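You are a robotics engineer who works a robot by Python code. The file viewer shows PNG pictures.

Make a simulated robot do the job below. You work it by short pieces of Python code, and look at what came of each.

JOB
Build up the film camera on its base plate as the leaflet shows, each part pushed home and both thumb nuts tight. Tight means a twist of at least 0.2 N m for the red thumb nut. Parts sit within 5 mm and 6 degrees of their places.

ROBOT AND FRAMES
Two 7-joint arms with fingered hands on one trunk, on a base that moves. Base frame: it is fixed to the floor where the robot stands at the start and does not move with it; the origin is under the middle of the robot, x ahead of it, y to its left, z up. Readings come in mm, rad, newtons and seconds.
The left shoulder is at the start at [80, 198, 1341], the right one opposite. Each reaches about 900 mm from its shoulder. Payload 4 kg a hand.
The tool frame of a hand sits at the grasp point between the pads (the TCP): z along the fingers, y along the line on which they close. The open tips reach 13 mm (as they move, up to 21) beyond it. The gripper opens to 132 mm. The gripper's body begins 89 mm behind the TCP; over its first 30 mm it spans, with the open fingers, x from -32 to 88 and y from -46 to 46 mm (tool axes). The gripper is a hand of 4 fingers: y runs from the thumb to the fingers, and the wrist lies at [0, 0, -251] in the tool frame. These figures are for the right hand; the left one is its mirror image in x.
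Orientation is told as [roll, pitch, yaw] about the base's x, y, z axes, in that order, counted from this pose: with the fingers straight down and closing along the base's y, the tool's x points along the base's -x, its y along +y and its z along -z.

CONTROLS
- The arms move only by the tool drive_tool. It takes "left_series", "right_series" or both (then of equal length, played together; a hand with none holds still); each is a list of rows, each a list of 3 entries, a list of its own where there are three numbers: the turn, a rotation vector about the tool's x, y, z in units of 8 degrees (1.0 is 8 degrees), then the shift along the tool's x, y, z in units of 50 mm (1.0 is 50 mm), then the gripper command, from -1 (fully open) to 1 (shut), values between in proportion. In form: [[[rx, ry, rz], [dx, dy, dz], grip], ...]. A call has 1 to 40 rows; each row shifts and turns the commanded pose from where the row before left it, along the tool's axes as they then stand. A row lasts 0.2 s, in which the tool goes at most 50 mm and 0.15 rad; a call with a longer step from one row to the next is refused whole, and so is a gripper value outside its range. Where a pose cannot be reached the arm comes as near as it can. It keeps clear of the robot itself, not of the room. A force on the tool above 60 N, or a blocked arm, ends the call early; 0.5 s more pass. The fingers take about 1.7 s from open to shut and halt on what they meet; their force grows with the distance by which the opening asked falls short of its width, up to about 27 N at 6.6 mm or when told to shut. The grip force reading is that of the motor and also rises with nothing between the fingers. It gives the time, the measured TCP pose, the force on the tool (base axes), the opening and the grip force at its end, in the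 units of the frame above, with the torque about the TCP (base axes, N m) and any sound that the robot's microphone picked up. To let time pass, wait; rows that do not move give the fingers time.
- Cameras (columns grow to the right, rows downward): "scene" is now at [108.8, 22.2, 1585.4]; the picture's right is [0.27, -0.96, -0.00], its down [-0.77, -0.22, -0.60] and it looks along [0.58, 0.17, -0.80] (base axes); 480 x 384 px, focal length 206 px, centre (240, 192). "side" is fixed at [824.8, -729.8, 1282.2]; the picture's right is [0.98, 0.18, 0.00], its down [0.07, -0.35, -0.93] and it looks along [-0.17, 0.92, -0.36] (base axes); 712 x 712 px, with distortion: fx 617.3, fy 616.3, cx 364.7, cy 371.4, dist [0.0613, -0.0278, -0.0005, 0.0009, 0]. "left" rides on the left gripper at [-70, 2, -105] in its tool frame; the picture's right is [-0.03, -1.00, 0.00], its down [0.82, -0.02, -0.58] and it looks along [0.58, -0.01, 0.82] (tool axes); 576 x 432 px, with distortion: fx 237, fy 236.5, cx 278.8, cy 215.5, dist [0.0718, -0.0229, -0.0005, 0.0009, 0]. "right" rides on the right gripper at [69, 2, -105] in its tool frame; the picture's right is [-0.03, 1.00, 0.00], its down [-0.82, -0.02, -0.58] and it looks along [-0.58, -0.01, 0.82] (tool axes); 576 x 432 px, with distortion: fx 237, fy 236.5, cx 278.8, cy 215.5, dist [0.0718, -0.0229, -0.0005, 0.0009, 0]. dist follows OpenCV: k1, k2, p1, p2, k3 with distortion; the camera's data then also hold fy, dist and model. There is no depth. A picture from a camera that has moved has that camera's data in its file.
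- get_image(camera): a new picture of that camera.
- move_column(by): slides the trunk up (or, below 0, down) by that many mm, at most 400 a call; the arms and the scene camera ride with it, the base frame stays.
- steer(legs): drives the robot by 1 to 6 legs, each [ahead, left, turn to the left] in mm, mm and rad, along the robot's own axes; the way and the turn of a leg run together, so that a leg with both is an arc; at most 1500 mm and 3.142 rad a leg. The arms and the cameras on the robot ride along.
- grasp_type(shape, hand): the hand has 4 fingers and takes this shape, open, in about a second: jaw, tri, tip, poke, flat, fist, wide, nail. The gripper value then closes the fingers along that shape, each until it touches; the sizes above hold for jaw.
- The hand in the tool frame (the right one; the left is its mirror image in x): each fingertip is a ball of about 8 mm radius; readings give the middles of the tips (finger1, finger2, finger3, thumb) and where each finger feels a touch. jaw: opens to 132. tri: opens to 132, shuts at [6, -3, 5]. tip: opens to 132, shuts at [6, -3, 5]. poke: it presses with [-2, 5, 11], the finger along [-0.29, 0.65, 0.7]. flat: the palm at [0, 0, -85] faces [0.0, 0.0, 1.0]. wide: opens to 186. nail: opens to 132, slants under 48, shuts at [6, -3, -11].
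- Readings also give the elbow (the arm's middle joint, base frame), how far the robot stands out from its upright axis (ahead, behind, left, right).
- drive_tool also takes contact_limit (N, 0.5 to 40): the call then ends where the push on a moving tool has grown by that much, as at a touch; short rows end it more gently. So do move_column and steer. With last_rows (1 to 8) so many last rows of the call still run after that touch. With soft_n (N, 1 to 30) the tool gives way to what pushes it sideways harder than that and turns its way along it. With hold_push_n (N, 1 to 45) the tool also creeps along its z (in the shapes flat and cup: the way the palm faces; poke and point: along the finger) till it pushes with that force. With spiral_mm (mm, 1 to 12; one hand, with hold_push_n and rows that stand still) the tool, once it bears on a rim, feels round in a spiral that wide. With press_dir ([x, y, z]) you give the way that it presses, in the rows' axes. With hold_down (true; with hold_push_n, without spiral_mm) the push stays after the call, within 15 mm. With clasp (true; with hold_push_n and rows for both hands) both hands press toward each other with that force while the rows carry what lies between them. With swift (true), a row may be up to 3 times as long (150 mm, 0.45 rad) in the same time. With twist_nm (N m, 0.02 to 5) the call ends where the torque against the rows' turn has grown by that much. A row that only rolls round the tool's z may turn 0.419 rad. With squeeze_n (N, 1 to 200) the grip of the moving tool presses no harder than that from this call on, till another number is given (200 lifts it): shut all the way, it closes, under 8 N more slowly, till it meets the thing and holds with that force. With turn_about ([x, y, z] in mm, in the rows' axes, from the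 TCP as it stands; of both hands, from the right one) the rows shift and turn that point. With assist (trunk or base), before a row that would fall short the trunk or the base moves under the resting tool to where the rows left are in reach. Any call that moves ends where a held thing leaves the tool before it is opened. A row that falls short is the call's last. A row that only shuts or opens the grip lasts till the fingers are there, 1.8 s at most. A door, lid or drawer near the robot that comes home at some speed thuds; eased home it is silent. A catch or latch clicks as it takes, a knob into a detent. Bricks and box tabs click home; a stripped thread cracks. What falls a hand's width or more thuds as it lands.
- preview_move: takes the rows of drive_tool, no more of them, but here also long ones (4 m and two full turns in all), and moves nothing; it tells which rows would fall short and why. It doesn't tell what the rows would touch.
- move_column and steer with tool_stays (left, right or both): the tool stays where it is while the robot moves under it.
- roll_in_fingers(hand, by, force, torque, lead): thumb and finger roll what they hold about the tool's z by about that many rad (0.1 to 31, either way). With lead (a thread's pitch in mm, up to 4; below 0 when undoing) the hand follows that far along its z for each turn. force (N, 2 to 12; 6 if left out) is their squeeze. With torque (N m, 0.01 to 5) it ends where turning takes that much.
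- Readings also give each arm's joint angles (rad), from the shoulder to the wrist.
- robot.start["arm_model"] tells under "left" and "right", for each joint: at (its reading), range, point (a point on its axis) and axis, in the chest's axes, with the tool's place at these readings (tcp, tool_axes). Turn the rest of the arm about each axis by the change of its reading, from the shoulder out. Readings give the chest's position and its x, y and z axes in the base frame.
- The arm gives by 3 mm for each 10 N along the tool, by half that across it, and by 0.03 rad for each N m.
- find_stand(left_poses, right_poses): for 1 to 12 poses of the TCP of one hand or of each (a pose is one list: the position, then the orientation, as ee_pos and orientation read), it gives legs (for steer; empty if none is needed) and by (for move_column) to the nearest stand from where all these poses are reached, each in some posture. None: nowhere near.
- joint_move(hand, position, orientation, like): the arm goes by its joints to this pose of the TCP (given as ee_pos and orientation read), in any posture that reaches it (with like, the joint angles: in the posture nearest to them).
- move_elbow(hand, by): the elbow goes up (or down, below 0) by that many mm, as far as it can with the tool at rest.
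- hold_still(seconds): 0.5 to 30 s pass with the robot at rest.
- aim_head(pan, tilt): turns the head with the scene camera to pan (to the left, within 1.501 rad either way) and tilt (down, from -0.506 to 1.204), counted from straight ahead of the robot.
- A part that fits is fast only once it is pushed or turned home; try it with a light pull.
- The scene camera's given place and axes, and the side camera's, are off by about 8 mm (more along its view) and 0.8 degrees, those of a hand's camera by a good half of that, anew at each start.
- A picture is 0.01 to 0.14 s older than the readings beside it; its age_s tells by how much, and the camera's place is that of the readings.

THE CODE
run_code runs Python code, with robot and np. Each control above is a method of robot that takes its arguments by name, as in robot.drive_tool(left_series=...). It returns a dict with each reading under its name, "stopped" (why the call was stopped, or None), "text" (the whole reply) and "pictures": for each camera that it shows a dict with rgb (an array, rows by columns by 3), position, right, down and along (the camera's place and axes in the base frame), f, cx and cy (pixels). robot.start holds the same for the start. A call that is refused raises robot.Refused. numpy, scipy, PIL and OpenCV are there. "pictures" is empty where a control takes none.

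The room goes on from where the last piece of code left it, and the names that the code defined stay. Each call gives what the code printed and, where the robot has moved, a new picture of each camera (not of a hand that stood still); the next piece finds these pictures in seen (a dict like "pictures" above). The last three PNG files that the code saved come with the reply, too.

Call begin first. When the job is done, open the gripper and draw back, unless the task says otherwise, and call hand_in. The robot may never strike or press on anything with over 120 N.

Request:
begin()

```text
The code runs in /workdir/runs/start0.
t: 0.0
left_ee_pos: [350.8, 164.7, 987.1]
left_orientation: [-0.002, 0.0, 0.001]
left_force: [-1.0, 0.2, 0.3]
left_wrist_torque: [-0.05, -0.02, -0.01]
left_opening: 132.0
left_grasp_force: 0.1
left_shape: jaw
left_fingertips: [[-17.6, 74.0, 4.7], [17.9, 73.7, 5.0], [17.9, -73.9, 4.6], [-17.4, -73.8, 5.2]]
left_joint angles: [-0.12, -1.04, 1.66, 1.396, 1.986, 2.707, -2.606]
left_elbow: [62.5, 200.0, 1140.5]
right_ee_pos: [366.7, -127.8, 987.0]
right_orientation: [-0.002, -0.001, 0.0]
right_force: [0.4, 0.4, 0.0]
right_wrist_torque: [0.0, -0.01, -0.01]
right_opening: 131.8
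right_grasp_force: 0.1
right_shape: jaw
right_fingertips: [[18.0, 73.7, 4.9], [-18.2, 74.2, 5.7], [-17.5, -74.7, 5.0], [17.6, -75.0, 5.2]]
right_joint angles: [-0.239, -0.867, 1.571, 1.358, 1.847, 2.861, 0.515]
right_elbow: [90.3, -195.7, 1127.1]
trunk travel left (down, up): [-750.0, 90.0]
robot x, y, heading: [0.6, 4.1, 0.003]
stands out: [447.0, 275.0, 275.0, 293.0]
chest position: [1.4, -0.0, 1340.1]
chest axes: [[1.0, 0.0, -0.0008], [0.0, 1.0, -0.0001], [0.0008, 0.0001, 1.0]]
head pan, tilt: [0.278, 0.923]
at 0 s; pictures: scene, right, left, side
```

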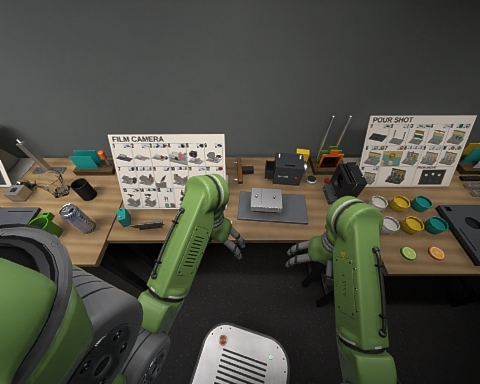

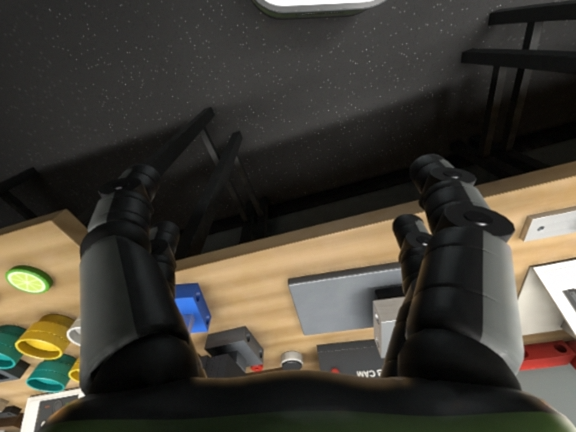

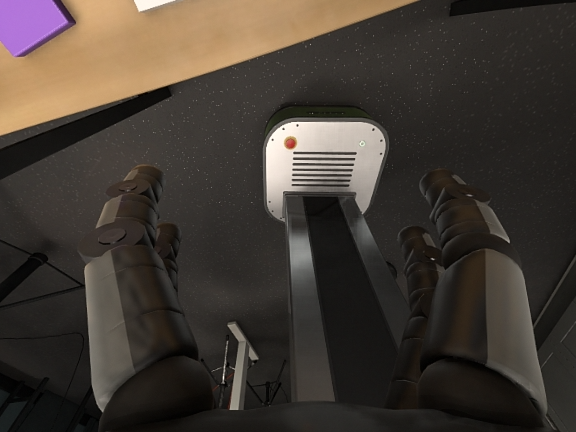

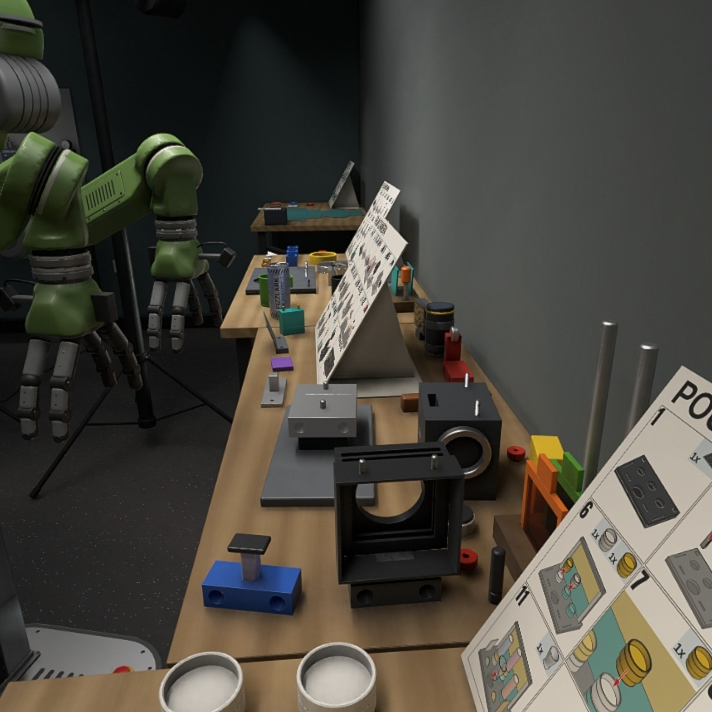

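```python
import numpy as np, cv2, json
from PIL import Image
s=robot.start
for k,v in s.items():
    if k not in('pictures','text'): print(k,':',v)
for k,p in s['pictures'].items():
    print(k,{a:(b if a!='rgb' else b.shape) for a,b in p.items()})
im=s['pictures']['scene']['rgb']
Image.fromarray(im[110:290,90:400]).resize((1240,720),Image.BICUBIC).save('a.png')
im=s['pictures']['side']['rgb']
Image.fromarray(im[280:680,180:600]).resize((1260,1200),Image.BICUBIC).save('b.png')
```

```text
stopped : None
t : 0.0
left_ee_pos : [350.8, 164.7, 987.1]
left_orientation : [-0.002, 0.0, 0.001]
left_force : [-1.0, 0.2, 0.3]
left_wrist_torque : [-0.05, -0.02, -0.01]
left_opening : 132.0
left_grasp_force : 0.1
left_shape : jaw
left_fingertips : [[-17.6, 74.0, 4.7], [17.9, 73.7, 5.0], [17.9, -73.9, 4.6], [-17.4, -73.8, 5.2]]
left_joint angles : [-0.12, -1.04, 1.66, 1.396, 1.986, 2.707, -2.606]
left_elbow : [62.5, 200.0, 1140.5]
right_ee_pos : [366.7, -127.8, 987.0]
right_orientation : [-0.002, -0.001, 0.0]
right_force : [0.4, 0.4, 0.0]
right_wrist_torque : [0.0, -0.01, -0.01]
right_opening : 131.8
right_grasp_force : 0.1
right_shape : jaw
right_fingertips : [[18.0, 73.7, 4.9], [-18.2, 74.2, 5.7], [-17.5, -74.7, 5.0], [17.6, -75.0, 5.2]]
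right_joint angles : [-0.239, -0.867, 1.571, 1.358, 1.847, 2.861, 0.515]
right_elbow : [90.3, -195.7, 1127.1]
trunk travel left (down, up) : [-750.0, 90.0]
robot x, y, heading : [0.6, 4.1, 0.003]
stands out : [447.0, 275.0, 275.0, 293.0]
chest position : [1.4, -0.0, 1340.1]
chest axes : [[1.0, 0.0, -0.0008], [0.0, 1.0, -0.0001], [0.0008, 0.0001, 1.0]]
head pan, tilt : [0.278, 0.923]
arm_model : {'left': {'at': [-0.1206, -1.04057, 1.65998, 1.39609, 1.98584, 2.7077, -2.60578], 'range': [[-1.8675, 1.8675], [-1.15192, 2.16421], [-0.45379, 1.65806], [0.03491, 2.56563], [-2.86234, 2.86234], [-2.86234, 2.86234], [-3.00197, 3.00197]], 'point': [[78.8, 197.4, 100.3], [78.9, 197.4, 0.2], [-64.9, 214.9, -84.8], [61.2, 199.6, -200.5], [164.0, 187.2, -191.0], [349.9, 164.6, -101.5], [350.0, 164.6, -171.5]], 'axis': [[-0.0008, -0.0001, 1.0], [-0.1204, -0.9927, -0.0002], [-0.1204, -0.9927, -0.0002], [-0.1204, -0.9927, -0.0002], [-0.8958, 0.1087, -0.4311], [-0.7451, 0.442, 0.4995], [-0.001, -0.0001, 1.0]], 'slides': [False, False, False, False, False, False, False], 'tcp': [350.1, 164.6, -352.9], 'tool_axes': [[-1.0, -0.0001, -0.001], [-0.0001, 1.0, 0.0001], [0.001, 0.0001, -1.0]]}, 'right': {'at': [-0.23894, -0.86691, 1.5701, 1.35699, 1.84691, 2.8599, 0.51505], 'range': [[-1.8675, 1.8675], [-1.15192, 2.16421], [-0.45379, 1.65806], [0.03491, 2.56563], [-2.86234, 2.86234], [-2.86234, 2.86234], [-3.00197, 3.00197]], 'point': [[78.8, -197.6, 100.2], [78.9, -197.6, 0.2], [-45.4, -227.9, -108.6], [86.9, -195.7, -213.3], [187.1, -171.3, -199.1], [364.9, -127.9, -101.4], [365.0, -127.9, -171.4]], 'axis': [[0.0008, 0.0001, -1.0], [0.2367, -0.9716, 0.0001], [0.2367, -0.9716, 0.0001], [0.2367, -0.9716, 0.0001], [0.8571, 0.2089, 0.4708], [0.754, 0.4266, -0.4995], [0.0008, 0.0, -1.0]], 'slides': [False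, False, False, False, False, False, False], 'tcp': [365.1, -127.9, -352.8], 'tool_axes': [[-1.0, 0.0, -0.0008], [0.0, 1.0, 0.0], [0.0008, 0.0, -1.0]]}}
scene {'position': array([ 108.8,   22.2, 1585.4]), 'right': array([ 2.743e-01, -9.616e-01, -2.000e-04]), 'down': array([-0.767 , -0.2187, -0.6032]), 'along': array([ 0.58  ,  0.1656, -0.7976]), 'f': 205.9, 'cx': 240.0, 'cy': 192.0, 'age_s': 0.081, 'rgb': (384, 480, 3)}
right {'position': array([ 297.9, -125.3, 1093. ]), 'right': array([ 2.580e-02,  9.997e-01, -8.000e-04]), 'down': array([ 0.8169, -0.0206,  0.5763]), 'along': array([ 0.5761, -0.0155, -0.8172]), 'f': 237.0, 'cx': 278.8, 'cy': 215.5, 'fy': 236.5, 'dist': array([ 0.0718, -0.0229, -0.0005,  0.0009,  0.    ]), 'model': 'radial', 'age_s': 0.086, 'rgb': (432, 576, 3)}
left {'position': array([ 420.9,  167.4, 1090.3]), 'right': array([ 0.0261, -0.9997,  0.001 ]), 'down': array([-0.8164, -0.0208,  0.5771]), 'along': array([-0.5768, -0.0159, -0.8166]), 'f': 237.0, 'cx': 278.8, 'cy': 215.5, 'fy': 236.5, 'dist': array([ 0.0718, -0.0229, -0.0005,  0.0009,  0.    ]), 'model': 'radial', 'age_s': 0.08, 'rgb': (432, 576, 3)}
side {'position': array([ 824.8, -729.8, 1282.2]), 'right': array([0.983 , 0.1838, 0.    ]), 'down': array([ 0.0655, -0.3501, -0.9344]), 'along': array([-0.1718,  0.9185, -0.3562]), 'f': 617.3, 'cx': 364.7, 'cy': 371.4, 'fy': 616.3, 'dist': array([ 0.0613, -0.0278, -0.0005,  0.0009,  0.    ]), 'model': 'radial', 'age_s': 0.086, 'rgb': (712, 712, 3)}
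at 0 s; pictures: a.png, b.png
```

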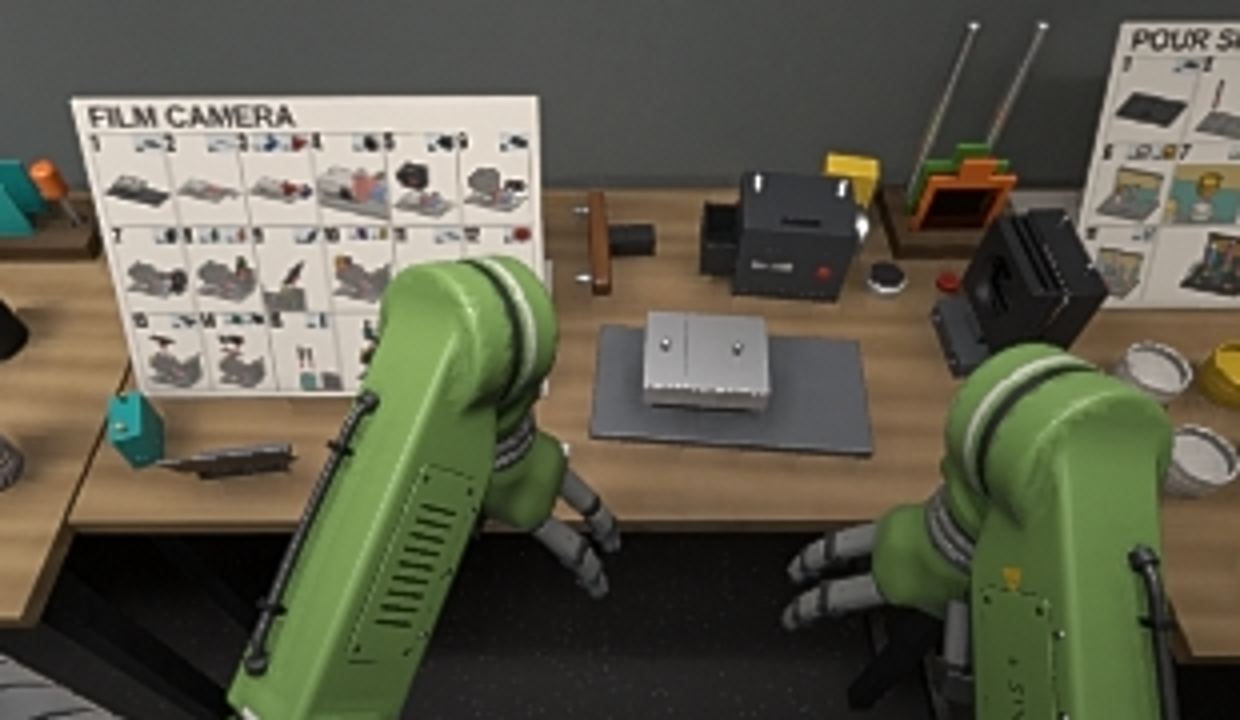

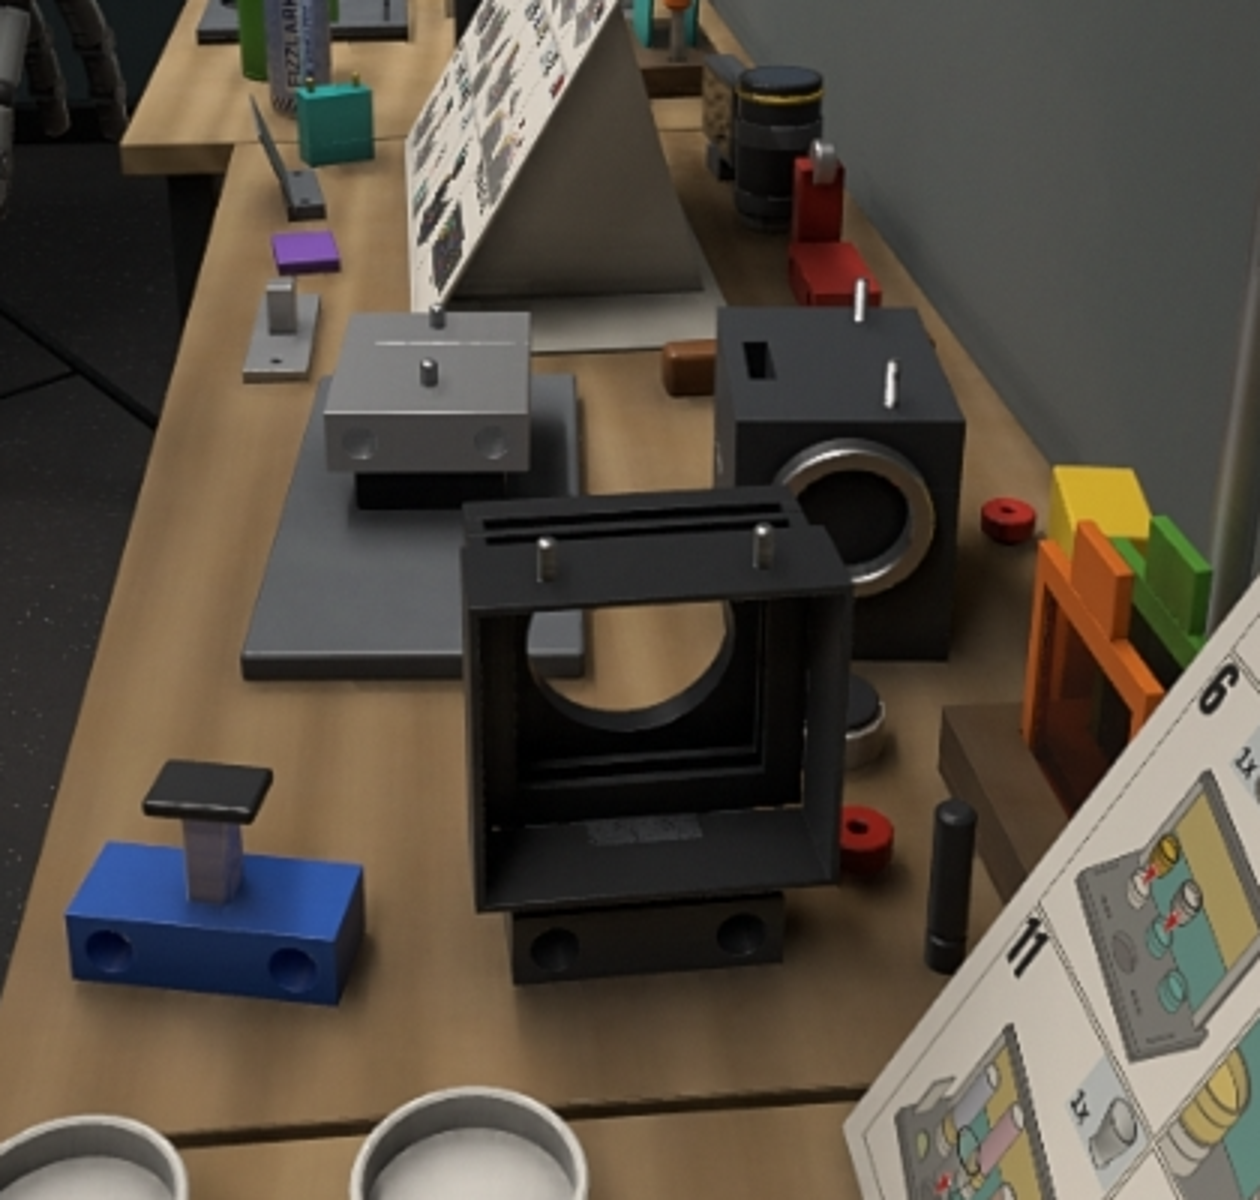

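```python
from scipy.spatial.transform import Rotation as Rot
import pickle, copy
R0=np.diag([-1.,1,-1])
def ori2R(o): return Rot.from_euler('xyz',o).as_matrix()@R0
def R2ori(R): return Rot.from_matrix(R@R0.T).as_euler('xyz')
def Kof(p): return np.array([[p['f'],0,p['cx']],[0,p.get('fy',p['f']),p['cy']],[0,0,1.]])
def Dof(p): return np.array(p.get('dist',np.zeros(5)),float)
def Rcam(p):
    M=np.array([p['right'],p['down'],p['along']],float).T
    u,_,vt=np.linalg.svd(M); return u@vt
def ray(p,uv):
    x=cv2.undistortPointsIter(np.array(uv,float).reshape(-1,1,2),Kof(p),Dof(p),None,None,(cv2.TERM_CRITERIA_COUNT|cv2.TERM_CRITERIA_EPS,50,1e-9)).reshape(-1,2)
    d=np.c_[x,np.ones(len(x))]@Rcam(p).T
    d/=np.linalg.norm(d,axis=1)[:,None]
    return np.array(p['position'],float),(d[0] if np.ndim(uv)==1 else d)
def proj(p,X):
    X=np.array(X,float); one=X.ndim==1
    Xc=(X.reshape(-1,3)-p['position'])@Rcam(p)
    uv,_=cv2.projectPoints(Xc,np.zeros(3),np.zeros(3),Kof(p),Dof(p))
    uv=uv.reshape(-1,2)
    return uv[0] if one else uv
def onz(p,uv,z):
    o,d=ray(p,uv)
    if d.ndim==1: return o+d*(z-o[2])/d[2]
    return o+d*((z-o[2])/d[:,2])[:,None]
def onplane(p,uv,P0,n):
    o,d=ray(p,uv); n=np.array(n,float)
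    if d.ndim==1: return o+d*((np.array(P0)-o)@n)/(d@n)
    return o+d*(((np.array(P0)-o)@n)/(d@n))[:,None]
def tri(*obs):
    A=np.zeros((3,3));b=np.zeros(3);L=[]
    for p,uv in obs:
        o,d=ray(p,uv);M=np.eye(3)-np.outer(d,d);A+=M;b+=M@o;L.append((o,M))
    X=np.linalg.solve(A,b)
    return X,[round(float(np.linalg.norm(M@(X-o))),1) for o,M in L]
np.set_printoptions(precision=2,suppress=True,linewidth=160)
S0=robot.start['pictures']
sc=lambda u,v:(90+u/4-0.375,110+v/4-0.375)
sd=lambda u,v:(180+u/3-0.33,280+v/3-0.33)
for n,a,b in [('plate front right',sc(872,452),sd(243,655)),('plate back right',sc(860,340),sd(584,655)),('pinA',sc(738,347),sd(429,365)),('pinB',sc(666,343),sd(437,308)),('stud1',sc(843,182),sd(893,362)),('stud2',sc(758,177),sd(862,282)),('batt',sc(120,425),sd(335,85))]:
    print(n,tri((S0['scene'],a),(S0['side'],b)))
print('leaflet top right',tri((S0['scene'],sc(538,97)),(S0['side'],(408,242))))
print('leaflet top left',tri((S0['scene'],sc(72,98)),(S0['side'],(386,219))))
```

```text
plate front right (array([ 571.85, -120.66,  864.92]), [11.8, 11.8])
plate back right (array([708.99, -97.82, 865.36]), [11.7, 11.7])
pinA (array([614.04,  28.62, 930.9 ]), [11.8, 11.8])
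pinB (array([600.24,  98.39, 930.38]), [12.2, 12.2])
stud1 (array([825.38, -43.27, 979.66]), [10.8, 10.8])
stud2 (array([810.3 ,  46.32, 978.3 ]), [11.3, 11.3])
batt (array([388.98, 595.22, 898.82]), [19.7, 19.7])
leaflet top right (array([ 704.41,  253.5 , 1116.46]), [10.2, 10.2])
leaflet top left (array([ 602.67,  690.99, 1097.35]), [9.3, 9.3])
at 0 s; pictures: none, as the robot has not moved
```

```python
import time
ST=dict(robot.start)
def upd(r):
    for k,v in r.items():
        if k not in('pictures','text'): ST[k]=v
    return r
def pose(h): return np.array(ST[h+'_ee_pos'],float),ori2R(ST[h+'_orientation'])
pics={}
def snap(cam,name=None):
    r=robot.get_image(camera=cam); upd(r)
    p=r['pictures'][cam]
    if name: pics[name]=p
    return p
def crop(p,box=None,s=3,fn='a.png',gamma=1.0,grid=0):
    im=p['rgb'] if isinstance(p,dict) else p
    if box is None: box=(0,0,im.shape[1],im.shape[0])
    x0,y0,x1,y1=[int(v) for v in box]
    x0=max(x0,0);y0=max(y0,0)
    c=im[y0:y1,x0:x1]
    if gamma!=1: c=(255*(c/255.)**gamma).astype(np.uint8)
    c=cv2.resize(np.ascontiguousarray(c),None,fx=s,fy=s,interpolation=cv2.INTER_CUBIC)
    if grid:
        for x in range((x0//grid+1)*grid,x1,grid):
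            X=int((x-x0+.5)*s); cv2.line(c,(X,0),(X,8),(255,255,0),1); cv2.putText(c,str(x),(X-12,20),0,0.4,(255,255,0),1)
        for y in range((y0//grid+1)*grid,y1,grid):
            Y=int((y-y0+.5)*s); cv2.line(c,(0,Y),(8,Y),(255,255,0),1); cv2.putText(c,str(y),(10,Y+4),0,0.4,(255,255,0),1)
    if fn: Image.fromarray(c).save(fn)
    return c
r=robot.aim_head(pan=0.9,tilt=0.9); upd(r); print(r['text']); print(r.keys())
p=snap('scene','h1'); crop(p,s=2,fn='a.png')
r=robot.aim_head(pan=-0.6,tilt=1.0); upd(r)
p=snap('scene','h2'); crop(p,s=2,fn='b.png')
r=robot.aim_head(pan=0.2,tilt=0.92); upd(r)
```

```text
t: 1.4
left_ee_pos: [350.6, 164.5, 986.7]
left_orientation: [-0.002, 0.001, 0.001]
left_force: [-0.6, 0.4, 0.4]
left_wrist_torque: [0.0, 0.03, -0.01]
left_opening: 132.0
left_grasp_force: 0.0
left_shape: jaw
left_fingertips: [[-17.6, 74.0, 4.7], [17.9, 73.7, 5.0], [17.9, -73.9, 4.6], [-17.4, -73.8, 5.2]]
left_joint angles: [-0.122, -1.04, 1.658, 1.396, 1.986, 2.707, -2.604]
left_elbow: [62.5, 200.0, 1140.5]
right_ee_pos: [366.6, -128.0, 986.6]
right_orientation: [-0.002, 0.001, 0.0]
right_force: [0.4, 0.2, -1.0]
right_wrist_torque: [0.0, -0.02, 0.0]
right_opening: 131.8
right_grasp_force: 0.0
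right_shape: jaw
right_fingertips: [[18.0, 73.7, 4.9], [-18.2, 74.2, 5.7], [-17.5, -74.7, 5.0], [17.6, -75.0, 5.2]]
right_joint angles: [-0.239, -0.867, 1.569, 1.358, 1.847, 2.859, 0.515]
right_elbow: [90.3, -195.7, 1127.1]
trunk travel left (down, up): [-750.0, 90.0]
robot x, y, heading: [0.6, 4.1, 0.003]
stands out: [446.0, 275.0, 275.0, 293.0]
chest position: [1.4, -0.0, 1340.1]
chest axes: [[1.0, 0.0, -0.0008], [0.0, 1.0, -0.0001], [0.0008, 0.0001, 1.0]]
head pan, tilt: [0.901, 0.901]
dict_keys(['stopped', 'text', 't', 'left_ee_pos', 'left_orientation', 'left_force', 'left_wrist_torque', 'left_opening', 'left_grasp_force', 'left_shape', 'left_fingertips', 'left_joint angles', 'left_elbow', 'right_ee_pos', 'right_orientation', 'right_force', 'right_wrist_torque', 'right_opening', 'right_grasp_force', 'right_shape', 'right_fingertips', 'right_joint angles', 'right_elbow', 'trunk travel left (down, up)', 'robot x, y, heading', 'stands out', 'chest position', 'chest axes', 'head pan, tilt', 'pictures'])
at 5 s; pictures: scene, side, a.png, b.png
```

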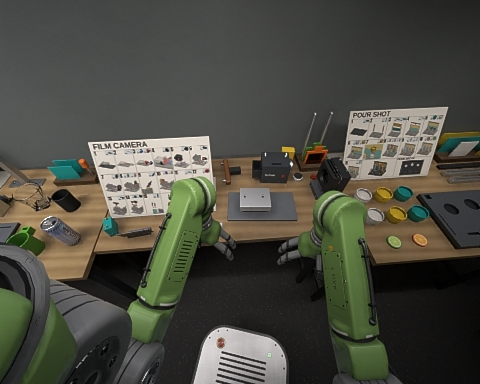

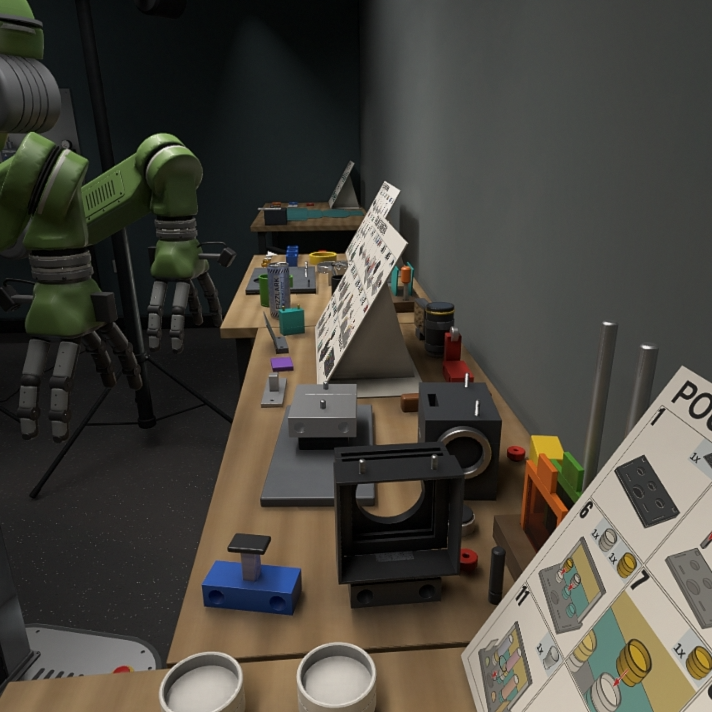

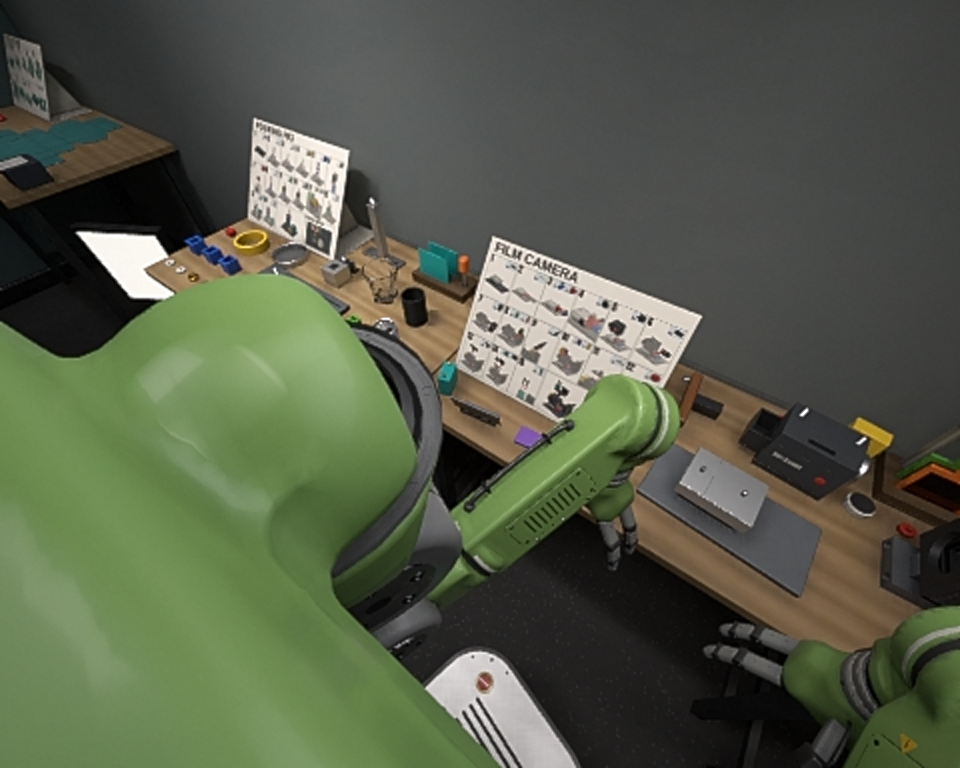

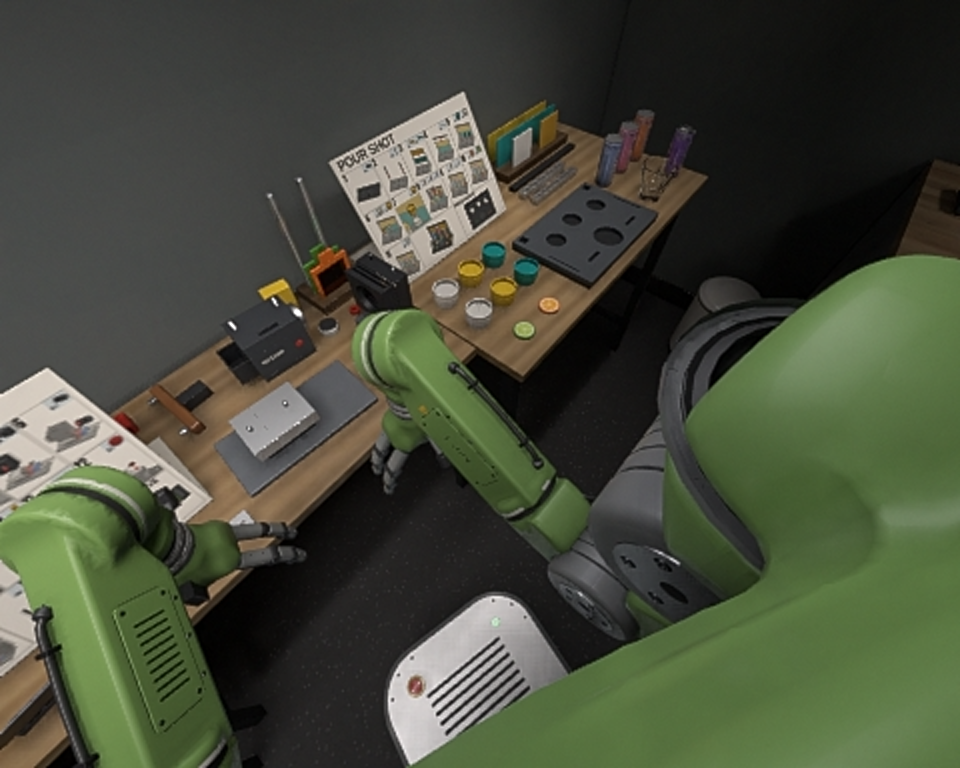

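```python
AM=robot.start['arm_model']
def chestT():
    T=np.eye(4);T[:3,:3]=np.array(ST['chest axes']).T;T[:3,3]=ST['chest position'];return T
def fk(h,q,C=None,full=False):
    m=AM[h];T=np.eye(4);pts=[];axs=[]
    C=chestT() if C is None else C
    for i in range(7):
        a=np.array(m['axis'][i]);a=a/np.linalg.norm(a);p=np.array(m['point'][i])
        TT=C@T
        pts.append(TT[:3,:3]@p+TT[:3,3]);axs.append(TT[:3,:3]@a)
        Ri=Rot.from_rotvec(a*(q[i]-m['at'][i])).as_matrix()
        Ti=np.eye(4);Ti[:3,:3]=Ri;Ti[:3,3]=p-Ri@p
        T=T@Ti
    T0=np.eye(4);T0[:3,:3]=np.array(m['tool_axes']).T;T0[:3,3]=m['tcp']
    T=C@T@T0
    if full: return T,np.array(pts),np.array(axs)
    return T
def ik(h,P,R,q0,C=None,it=100):
    q=np.array(q0,float);rg=np.array(AM[h]['range'])
    for k in range(it):
        T,pts,axs=fk(h,q,C,True)
        e=np.r_[(P-T[:3,3])/300,Rot.from_matrix(R@T[:3,:3].T).as_rotvec()]
        if np.linalg.norm(e)<5e-4: break
        J=np.array([np.r_[np.cross(axs[i],T[:3,3]-pts[i])/300,axs[i]] for i in range(7)]).T
        free=np.ones(7,bool)
        for _ in range(3):
            Jf=J*free
            dq=Jf.T@np.linalg.solve(Jf@Jf.T+1e-3*np.eye(6),e)
            bad=((q<=rg[:,0]+0.011)&(dq<0))|((q>=rg[:,1]-0.011)&(dq>0))
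            if not (bad&free).any(): break
            free&=~bad
        dq*=min(1,0.3/max(abs(dq).max(),1e-9))
        q=np.clip(q+dq,rg[:,0]+0.01,rg[:,1]-0.01)
    return q,np.linalg.norm(e[:3])*300,np.linalg.norm(e[3:])
p=S0['scene']
for z in (850,):
    print('edge',onz(p,sc(72,528),z),onz(p,sc(900,522),z))
    print('back edge',onz(p,sc(560,192),z),onz(p,sc(730,192),z))
    print('leaflet bottom',onz(p,sc(143,395),z),onz(p,sc(547,398),z))
    p2=pics['h1'];print(onz(p2,(226,193),z),onz(p2,(280,209),z))
print(onz(S0['side'],(168,662),850),onz(S0['side'],(258,330),850))
print(onz(S0['side'],(318,382),850),onz(S0['side'],(420,395),850))
print(fk('right',ST['right_joint angles'])[:3],ST['right_ee_pos'])
```

```text
edge [279.45 592.48 850.  ] [ 500.66 -161.16  850.  ]
back edge [841.42 286.63 850.  ] [901.13  77.16 850.  ]
leaflet bottom [427.41 616.78 850.  ] [540.86 205.29 850.  ]
[391.15 557.74 850.  ] [521.32 343.22 850.  ]
[ 578.64 -347.96  850.  ] [315.7  610.37 850.  ]
[540.36 313.45 850.  ] [735.18 286.39 850.  ]
[[  -1.      0.     -0.    365.93]
 [   0.      1.      0.   -127.69]
 [   0.      0.     -1.    987.33]] [366.5, -127.8, 987.1]
at 5 s; pictures: none, as the robot has not moved
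```

```python
TH=0.278
RT=Rot.from_euler('z',TH).as_matrix()   # table frame -> base
def B(X): return np.array(X,float)@RT.T
def Tb(X): return np.array(X,float)@RT
def rx(a): return Rot.from_euler('x',a,degrees=True).as_matrix()
def ry(a): return Rot.from_euler('y',a,degrees=True).as_matrix()
def rz(a): return Rot.from_euler('z',a,degrees=True).as_matrix()
GR={'left':-1.,'right':-1.}
U8=np.radians(8)
def g_of(w): return float(np.clip(1-w/66.,-1,1))
def mkrows(P0,Ra,way,grip,step=40,rstep=0.12):
    rows=[];P=np.array(P0,float);R=Ra
    for P1,R1 in way:
        P1=np.array(P1,float)
        rv=Rot.from_matrix(R.T@R1).as_rotvec()
        n=int(max(1,np.ceil(np.linalg.norm(P1-P)/step-1e-6),np.ceil(np.linalg.norm(rv)/rstep-1e-6)))
        dP=(P1-P)/n;dR=Rot.from_rotvec(rv/n).as_matrix()
        for i in range(n):
            rows.append([list(map(float,rv/n/U8)),list(map(float,R.T@dP/50)),float(grip)]);R=R@dR
        P=P1
    return rows
def tpose(h):
    P,R=pose(h);return Tb(P),RT.T@R
def show(h,r=None):
    P,R=tpose(h)
    print(h,'T-pos',P,'ori',np.degrees(R2ori(R)),'F',Tb(ST[h+'_force']),'M',Tb(ST[h+'_wrist_torque']),'open',ST[h+'_opening'],'gf',ST[h+'_grasp_force'],'q',np.array(ST[h+'_joint angles']), ('STOP: '+str(r['stopped'])) if r and r['stopped'] else '')
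KNOWN=set(robot.start.keys())
def extra(r):
    for l in r['text'].split('\n'):
        if l.split(':')[0] not in KNOWN: print('  >>',l)
def drive(h,rows,quiet=False,**kw):
    r=None
    for i in range(0,len(rows),40):
        r=upd(robot.drive_tool(**{h+'_series':rows[i:i+40]},**kw))
        extra(r)
        if r['stopped']: break
    GR[h]=rows[-1][2]
    if not quiet: show(h,r)
    return r
def prev(h,way):
    P,R=tpose(h)
    rows=mkrows(P,R,way,GR[h],step=100,rstep=0.3)
    r=robot.preview_move(**{h+'_series':rows[:40]}); print(r['text']); return r
def go(h,P1=None,R1=None,step=40,rstep=0.12,grip=None,**kw):
    P,R=tpose(h)
    P1=P if P1 is None else P1; R1=R if R1 is None else R1
    return drive(h,mkrows(P,R,[(P1,R1)],GR[h] if grip is None else grip,step,rstep),**kw)
r=upd(robot.steer(legs=[[0,0,0.275]])); extra(r); print(ST['robot x, y, heading'])
show('left');show('right')
P,R=tpose('left')
prev('left',[(P+[0,40,60],rz(90)@R0),(P+[0,60,80],rz(180)@R0)])
prev('left',[(P+[0,40,60],rz(-90)@R0),(P+[0,60,80],rz(180)@R0)])
```

```text
[-1.5, -0.9, 0.276]
left T-pos [352.12 163.96 986.8 ] ori [ 0.    0.11 -0.11] F [-0.14  0.25  0.3 ] M [ 0.01 -0.   -0.02] open 132.0 gf 0.1 q [-0.12 -1.04  1.66  1.4   1.99  2.71 -2.61] 
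right T-pos [ 365.61 -129.09  988.5 ] ori [ 0.06  0.11 -0.17] F [ 0.34  0.11 -0.9 ] M [0.04 0.02 0.  ] open 131.8 gf 0.1 q [-0.24 -0.87  1.57  1.36  1.85  2.86  0.52] 
left hand would fall short: row 2, 3, 4, 5, 6, 7, 8, 9, 10, 11, 12 (row 2: joint 3, 6 at its end (1 is at the shoulder); short by 7.0 mm and 0.122 rad; no clear posture reaches the last pose from here; it does with the base -200.0 mm ahead and 0.0 to the left; it does with the tool turned by [0.454, -0.262, 0.0] rad about the base axes; with assist the robot looks for a place from which the rows are in reach)
left fingertips at the last pose, as now bent (base frame): [[279.0, 236.0, 1062.0], [314.0, 245.0, 1062.0], [273.0, 388.0, 1062.0], [239.0, 378.0, 1062.0]]
left hand would fall short: row 2, 3, 4, 5, 6, 7, 8, 9, 10, 11, 12 (row 2: joint 3, 7 at its end (1 is at the shoulder); short by 12.0 mm and 0.227 rad; no clear posture reaches the last pose from here; it does with the base -200.0 mm ahead and 0.0 to the left; it does with the tool turned by [0.454, -0.262, 0.0] rad about the base axes; with assist the robot looks for a place from which the rows are in reach)
left fingertips at the last pose, as now bent (base frame): [[279.0, 236.0, 1062.0], [314.0, 245.0, 1062.0], [273.0, 388.0, 1062.0], [238.0, 378.0, 1062.0]]
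at 6 s; pictures: scene, right, left, side
```

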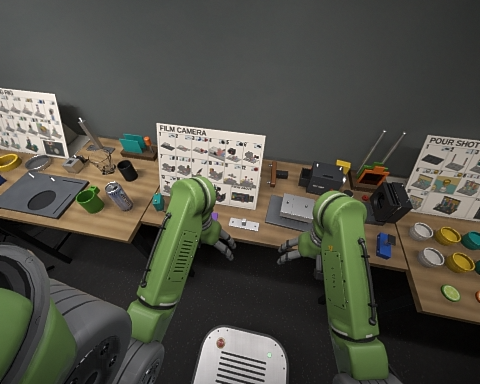

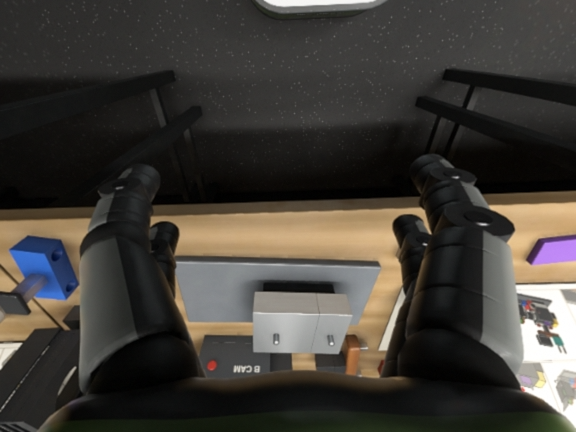

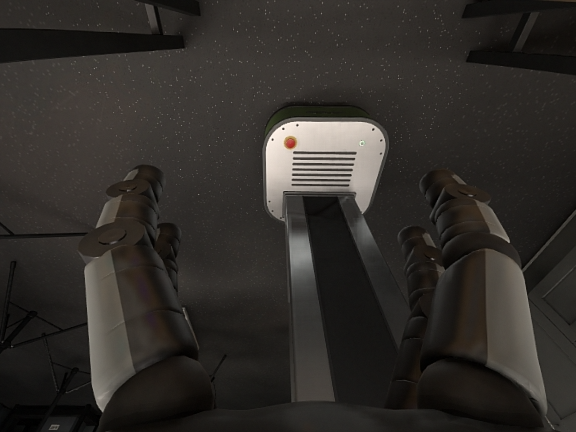

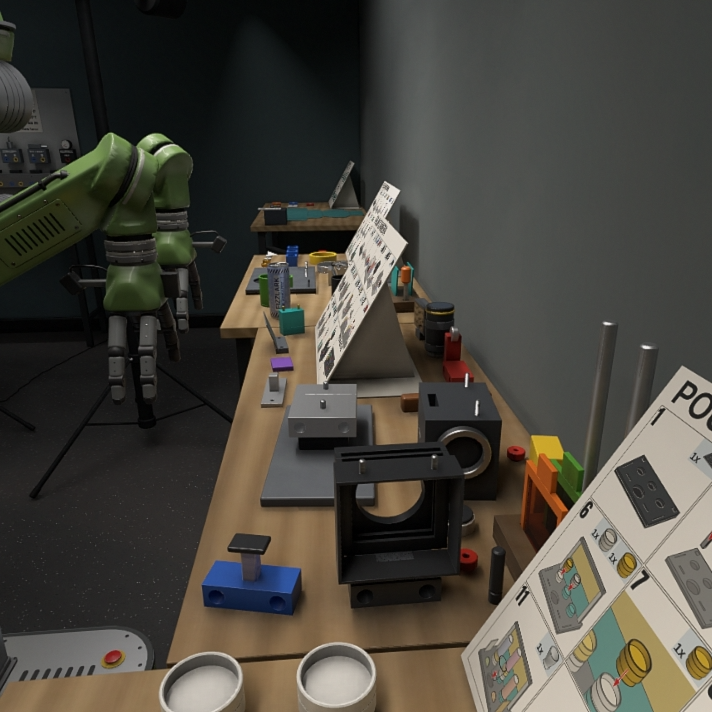

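```python
r=upd(robot.move_column(by=60)); extra(r); show('left');show('right')
P,R=tpose('left')
# camera ahead & pitched forward: fingers lean toward +u
def Rfw(h,pitch,yaw=0): 
    return rz(yaw)@ry(-pitch)@(rz(180) if h=='left' else np.eye(3))@R0
print(Rfw('left',22))
prev('left',[([400,200,1030],ry(-10)@rz(90)@R0),([430,250,1030],Rfw('left',22))])
prev('left',[([400,200,1030],ry(-10)@rz(-90)@R0),([430,250,1030],Rfw('left',22))])
```

```text
left T-pos [ 353.71  163.72 1046.5 ] ori [ 0.    0.11 -0.11] F [-0.01 -1.14  0.5 ] M [-0.02  0.01  0.01] open 132.0 gf 0.1 q [-0.12 -1.05  1.68  1.39  1.98  2.71 -2.61] 
right T-pos [ 366.56 -129.78 1046.3 ] ori [ 0.06  0.11 -0.17] F [-0.78  0.54  0.  ] M [-0.01  0.01  0.02] open 131.8 gf 0.0 q [-0.24 -0.88  1.59  1.35  1.85  2.85  0.52] 
[[ 0.93 -0.    0.37]
 [-0.   -1.    0.  ]
 [ 0.37 -0.   -0.93]]
every row is in reach
left fingertips at the last pose, as now bent (base frame): [[348.0, 282.0, 1020.0], [381.0, 292.0, 1033.0], [340.0, 434.0, 1033.0], [308.0, 425.0, 1020.0]]
left hand would fall short: row 3, 4, 5, 6, 7, 8, 9, 10, 11, 12 (row 3: joint 3, 7 at its end (1 is at the shoulder); short by 9.0 mm and 0.244 rad; another posture of the arm reaches the last pose; with assist the robot looks for a place from which the rows are in reach)
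left fingertips at the last pose, as now bent (base frame): [[348.0, 283.0, 1020.0], [381.0, 292.0, 1033.0], [340.0, 434.0, 1033.0], [308.0, 425.0, 1020.0]]
at 8 s; pictures: scene, right, left, side
```

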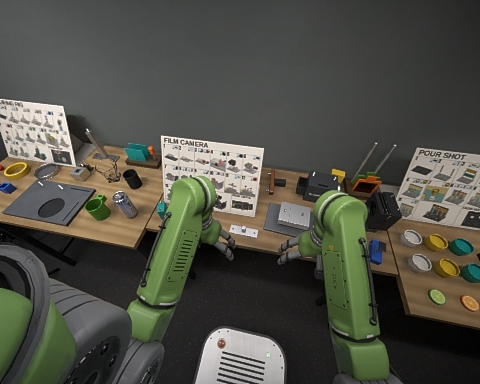

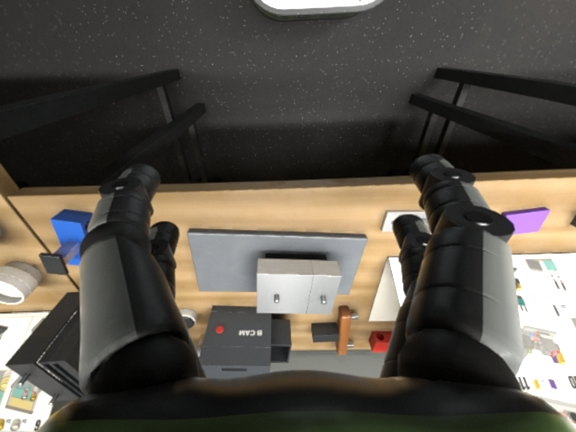

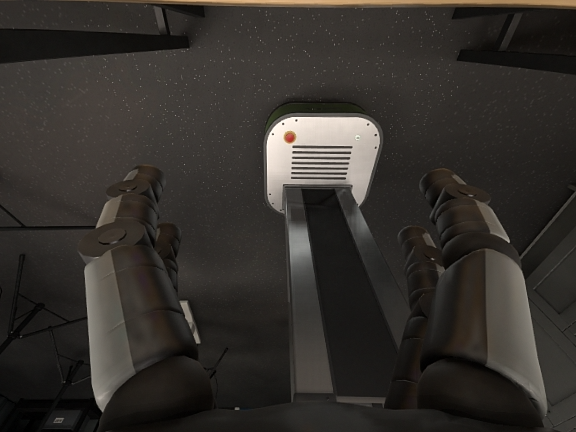

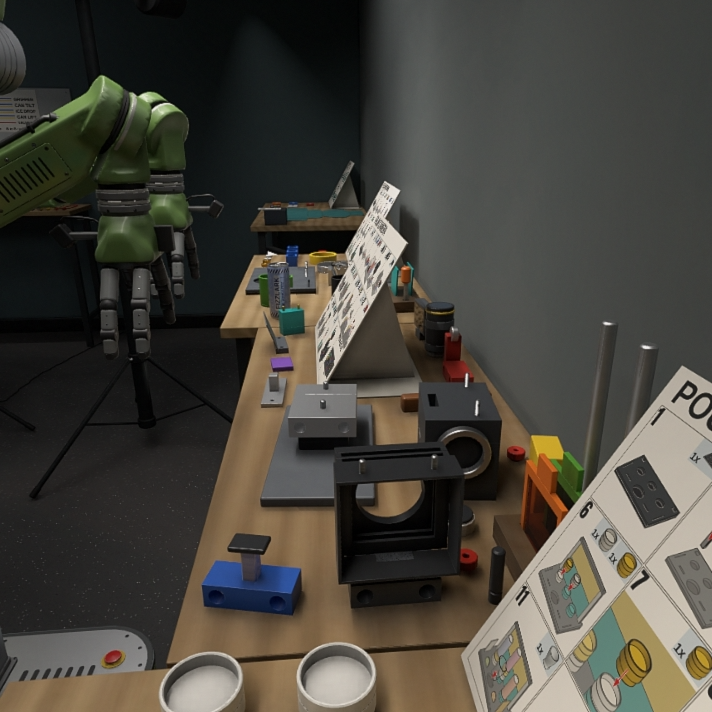

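```python
def path(h,way,step=40,rstep=0.12,grip=None,**kw):
    P,R=tpose(h)
    return drive(h,mkrows(P,R,way,GR[h] if grip is None else grip,step,rstep),**kw)
def shape(h,s):
    r=upd(robot.grasp_type(shape=s,hand=h)); GR[h]=-1.; extra(r); return r
path('left',[([400,200,1030],ry(-10)@rz(90)@R0),([430,250,1030],Rfw('left',22))])
shape('left','wide')
go('left',[500,260,1060],Rfw('left',35))
p=snap('left','L0'); crop(p['rgb'][::-1,::-1],s=2.5)
```

```text
>> left joints allow a turn about the tool's z of: [2.793, -2.618]
left T-pos [ 428.01  249.52 1029.8 ] ori [  0.    22.23 179.75] F [ 0.43  0.4  -0.5 ] M [0.02 0.   0.01] open 132.0 gf 0.1 q [ 0.21 -0.38  0.56  2.11  2.28  2.45  0.46] 
  >> left joints allow a turn about the tool's z of: [3.665, -2.269]
left T-pos [ 500.24  259.58 1059.  ] ori [   0.     34.55 -179.85] F [ 0.44  0.81 -0.3 ] M [ 0.03  0.   -0.01] open 185.9 gf 0.0 q [ 0.23 -0.21  0.42  2.11  2.52  2.15  0.66]
at 16 s; pictures: scene, left, side, a.png
```

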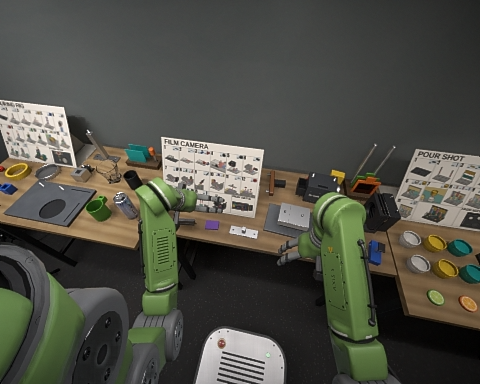

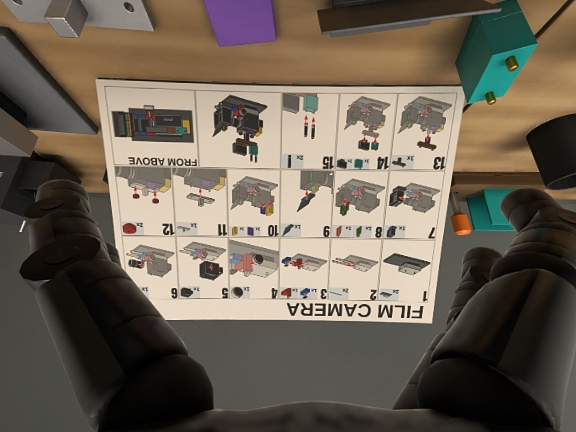

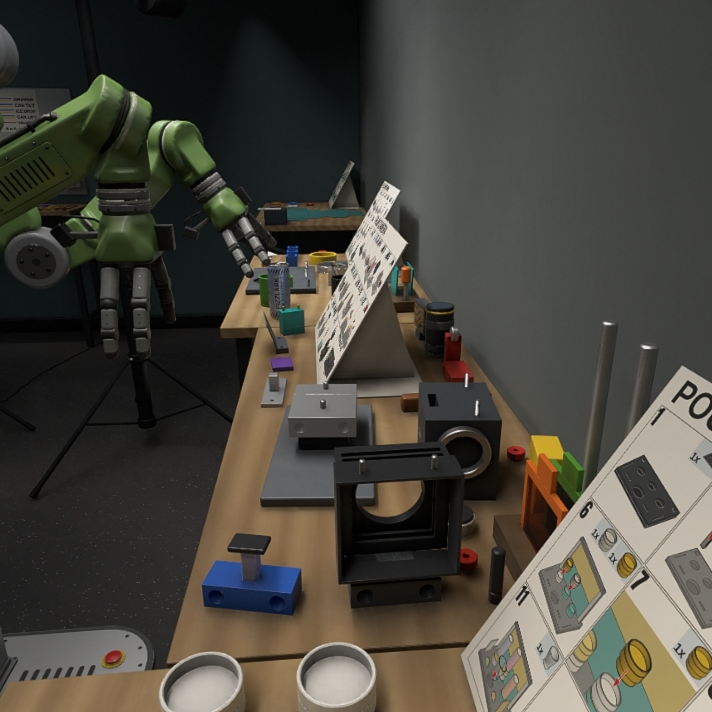

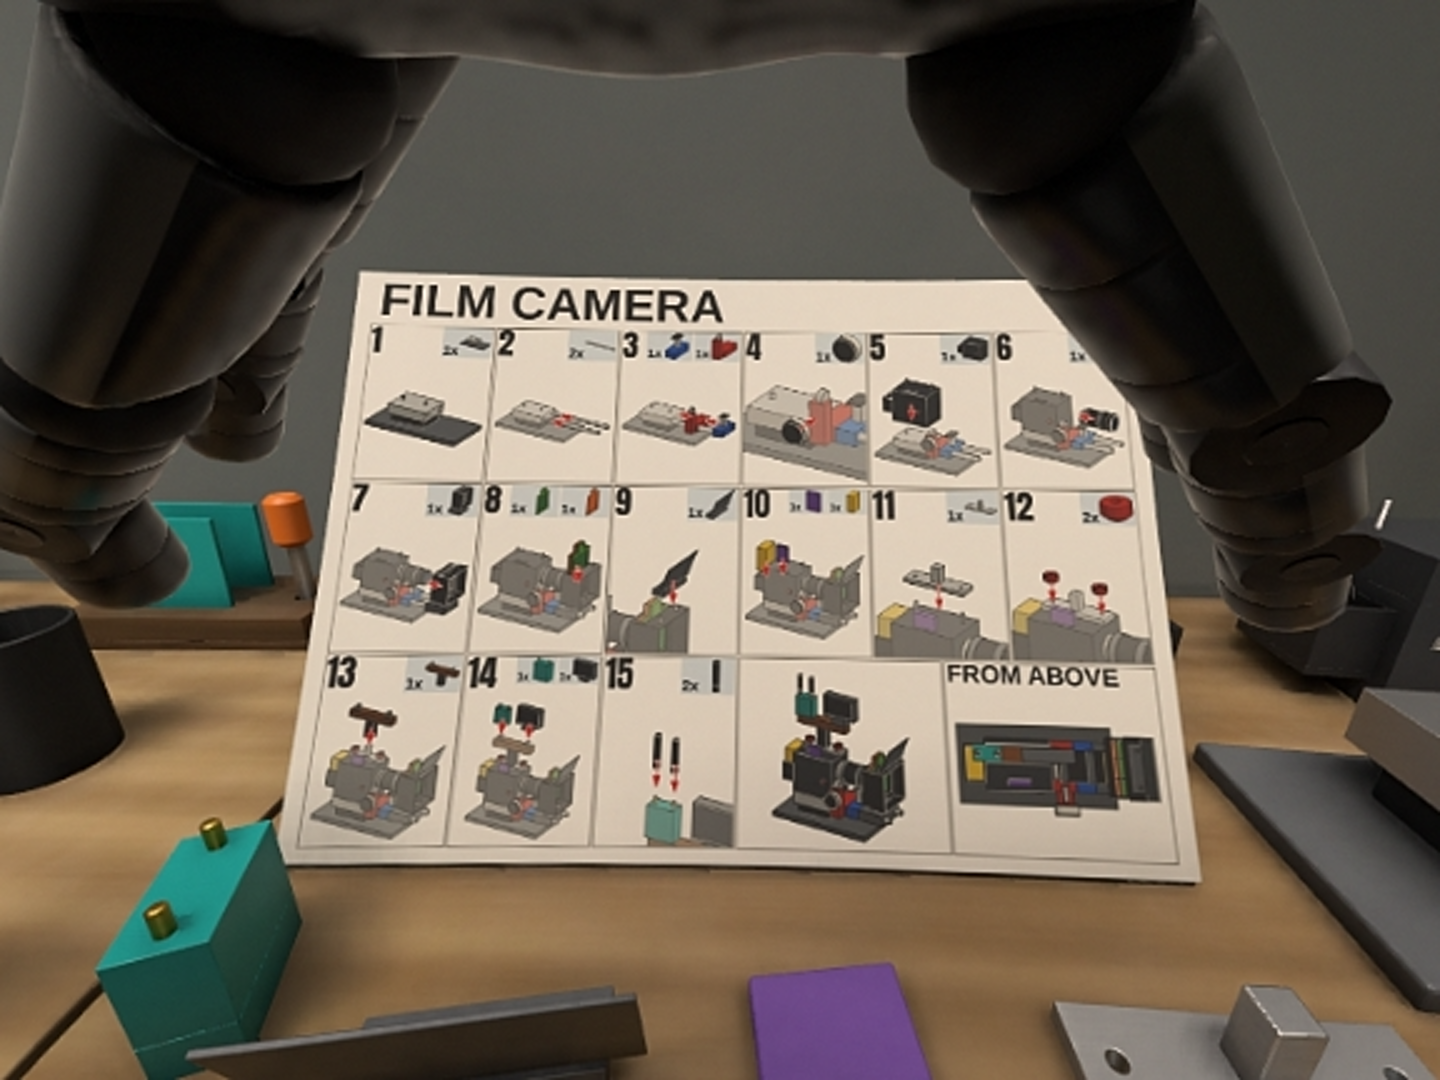

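```python
def toT(p):
    q=dict(p)
    for k in('position','right','down','along'): q[k]=Tb(p[k])
    q['T']=True
    return q
for k in list(pics): pics[k]=toT(pics[k])
for k in S0: pics['S0'+k]=toT(S0[k])
def snap(cam,name=None):
    r=robot.get_image(camera=cam); upd(r)
    p=toT(r['pictures'][cam]); p['cam']=cam
    if cam in('left','right'): p['tool']=tpose(cam)
    if name: pics[name]=p
    return p
go('left',[520,330,1020],Rfw('left',35))
p=snap('left','L1')
go('left',[520,180,1020],Rfw('left',35))
p=snap('left','L2')
sift=cv2.SIFT_create(contrastThreshold=0.02)
def match(p,q,ratio=0.75):
    a=cv2.resize(cv2.cvtColor(p['rgb'],cv2.COLOR_RGB2GRAY),None,fx=2,fy=2,interpolation=cv2.INTER_CUBIC)
    b=cv2.resize(cv2.cvtColor(q['rgb'],cv2.COLOR_RGB2GRAY),None,fx=2,fy=2,interpolation=cv2.INTER_CUBIC)
    ka,da=sift.detectAndCompute(a,None);kb,db=sift.detectAndCompute(b,None)
    m=[x for x,y in cv2.BFMatcher().knnMatch(da,db,k=2) if x.distance<ratio*y.distance]
    A=np.array([ka[x.queryIdx].pt for x in m]);Bq=np.array([kb[x.trainIdx].pt for x in m])
    return (A-0.75)/2,(Bq-0.75)/2
pts=[]
for a,b in [('L1','L2'),('L0','L1'),('L0','L2')]:
    A,Bq=match(pics[a],pics[b])
    X=[tri((pics[a],u),(pics[b],v)) for u,v in zip(A,Bq)]
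    G=np.array([x for x,e in X if e[0]<2 and 560<x[0]<800 and 860<x[2]<1130 and 30<x[1]<500])
    for it in range(5):
        c=G.mean(0);n=np.linalg.svd(G-c)[2][2];n*=np.sign(n[2]);d=(G-c)@n;G=G[abs(d)<max(2,2*d.std())]
    print(a,b,len(A),len(G),c,n,c@n,d.std(),np.median([e[0] for x,e in X]))
```

```text
>> left joints allow a turn about the tool's z of: [3.491, -2.443]
left T-pos [ 518.75  330.63 1021.2 ] ori [ -0.11  35.35 179.92] F [-0.18  0.47 -0.6 ] M [-0.   -0.01 -0.03] open 185.9 gf 0.1 q [ 0.43 -0.12  0.33  1.98  2.74  1.96  0.58] 
  >> left joints allow a turn about the tool's z of: [4.014, -1.92]
left T-pos [ 521.08  179.91 1021.  ] ori [  0.11  34.72 179.92] F [-0.03 -0.82  0.  ] M [ 0.02 -0.01 -0.03] open 185.9 gf 0.0 q [-0.05 -0.19  0.34  2.05  2.49  1.93  0.99] 
L1 L2 1056 644 [664.55 267.65 985.72] [-0.86  0.    0.5 ] -76.21391198130858 0.4821165818129692 0.5
L0 L1 1265 745 [663.36 290.48 991.76] [-0.86 -0.01  0.51] -66.79130484352547 0.7952578631175581 0.5
L0 L2 1269 806 [667.16 257.09 986.99] [-0.86  0.01  0.5 ] -79.52149871241795 0.7141944783105967 0.4
at 19 s; pictures: scene, left, side
```

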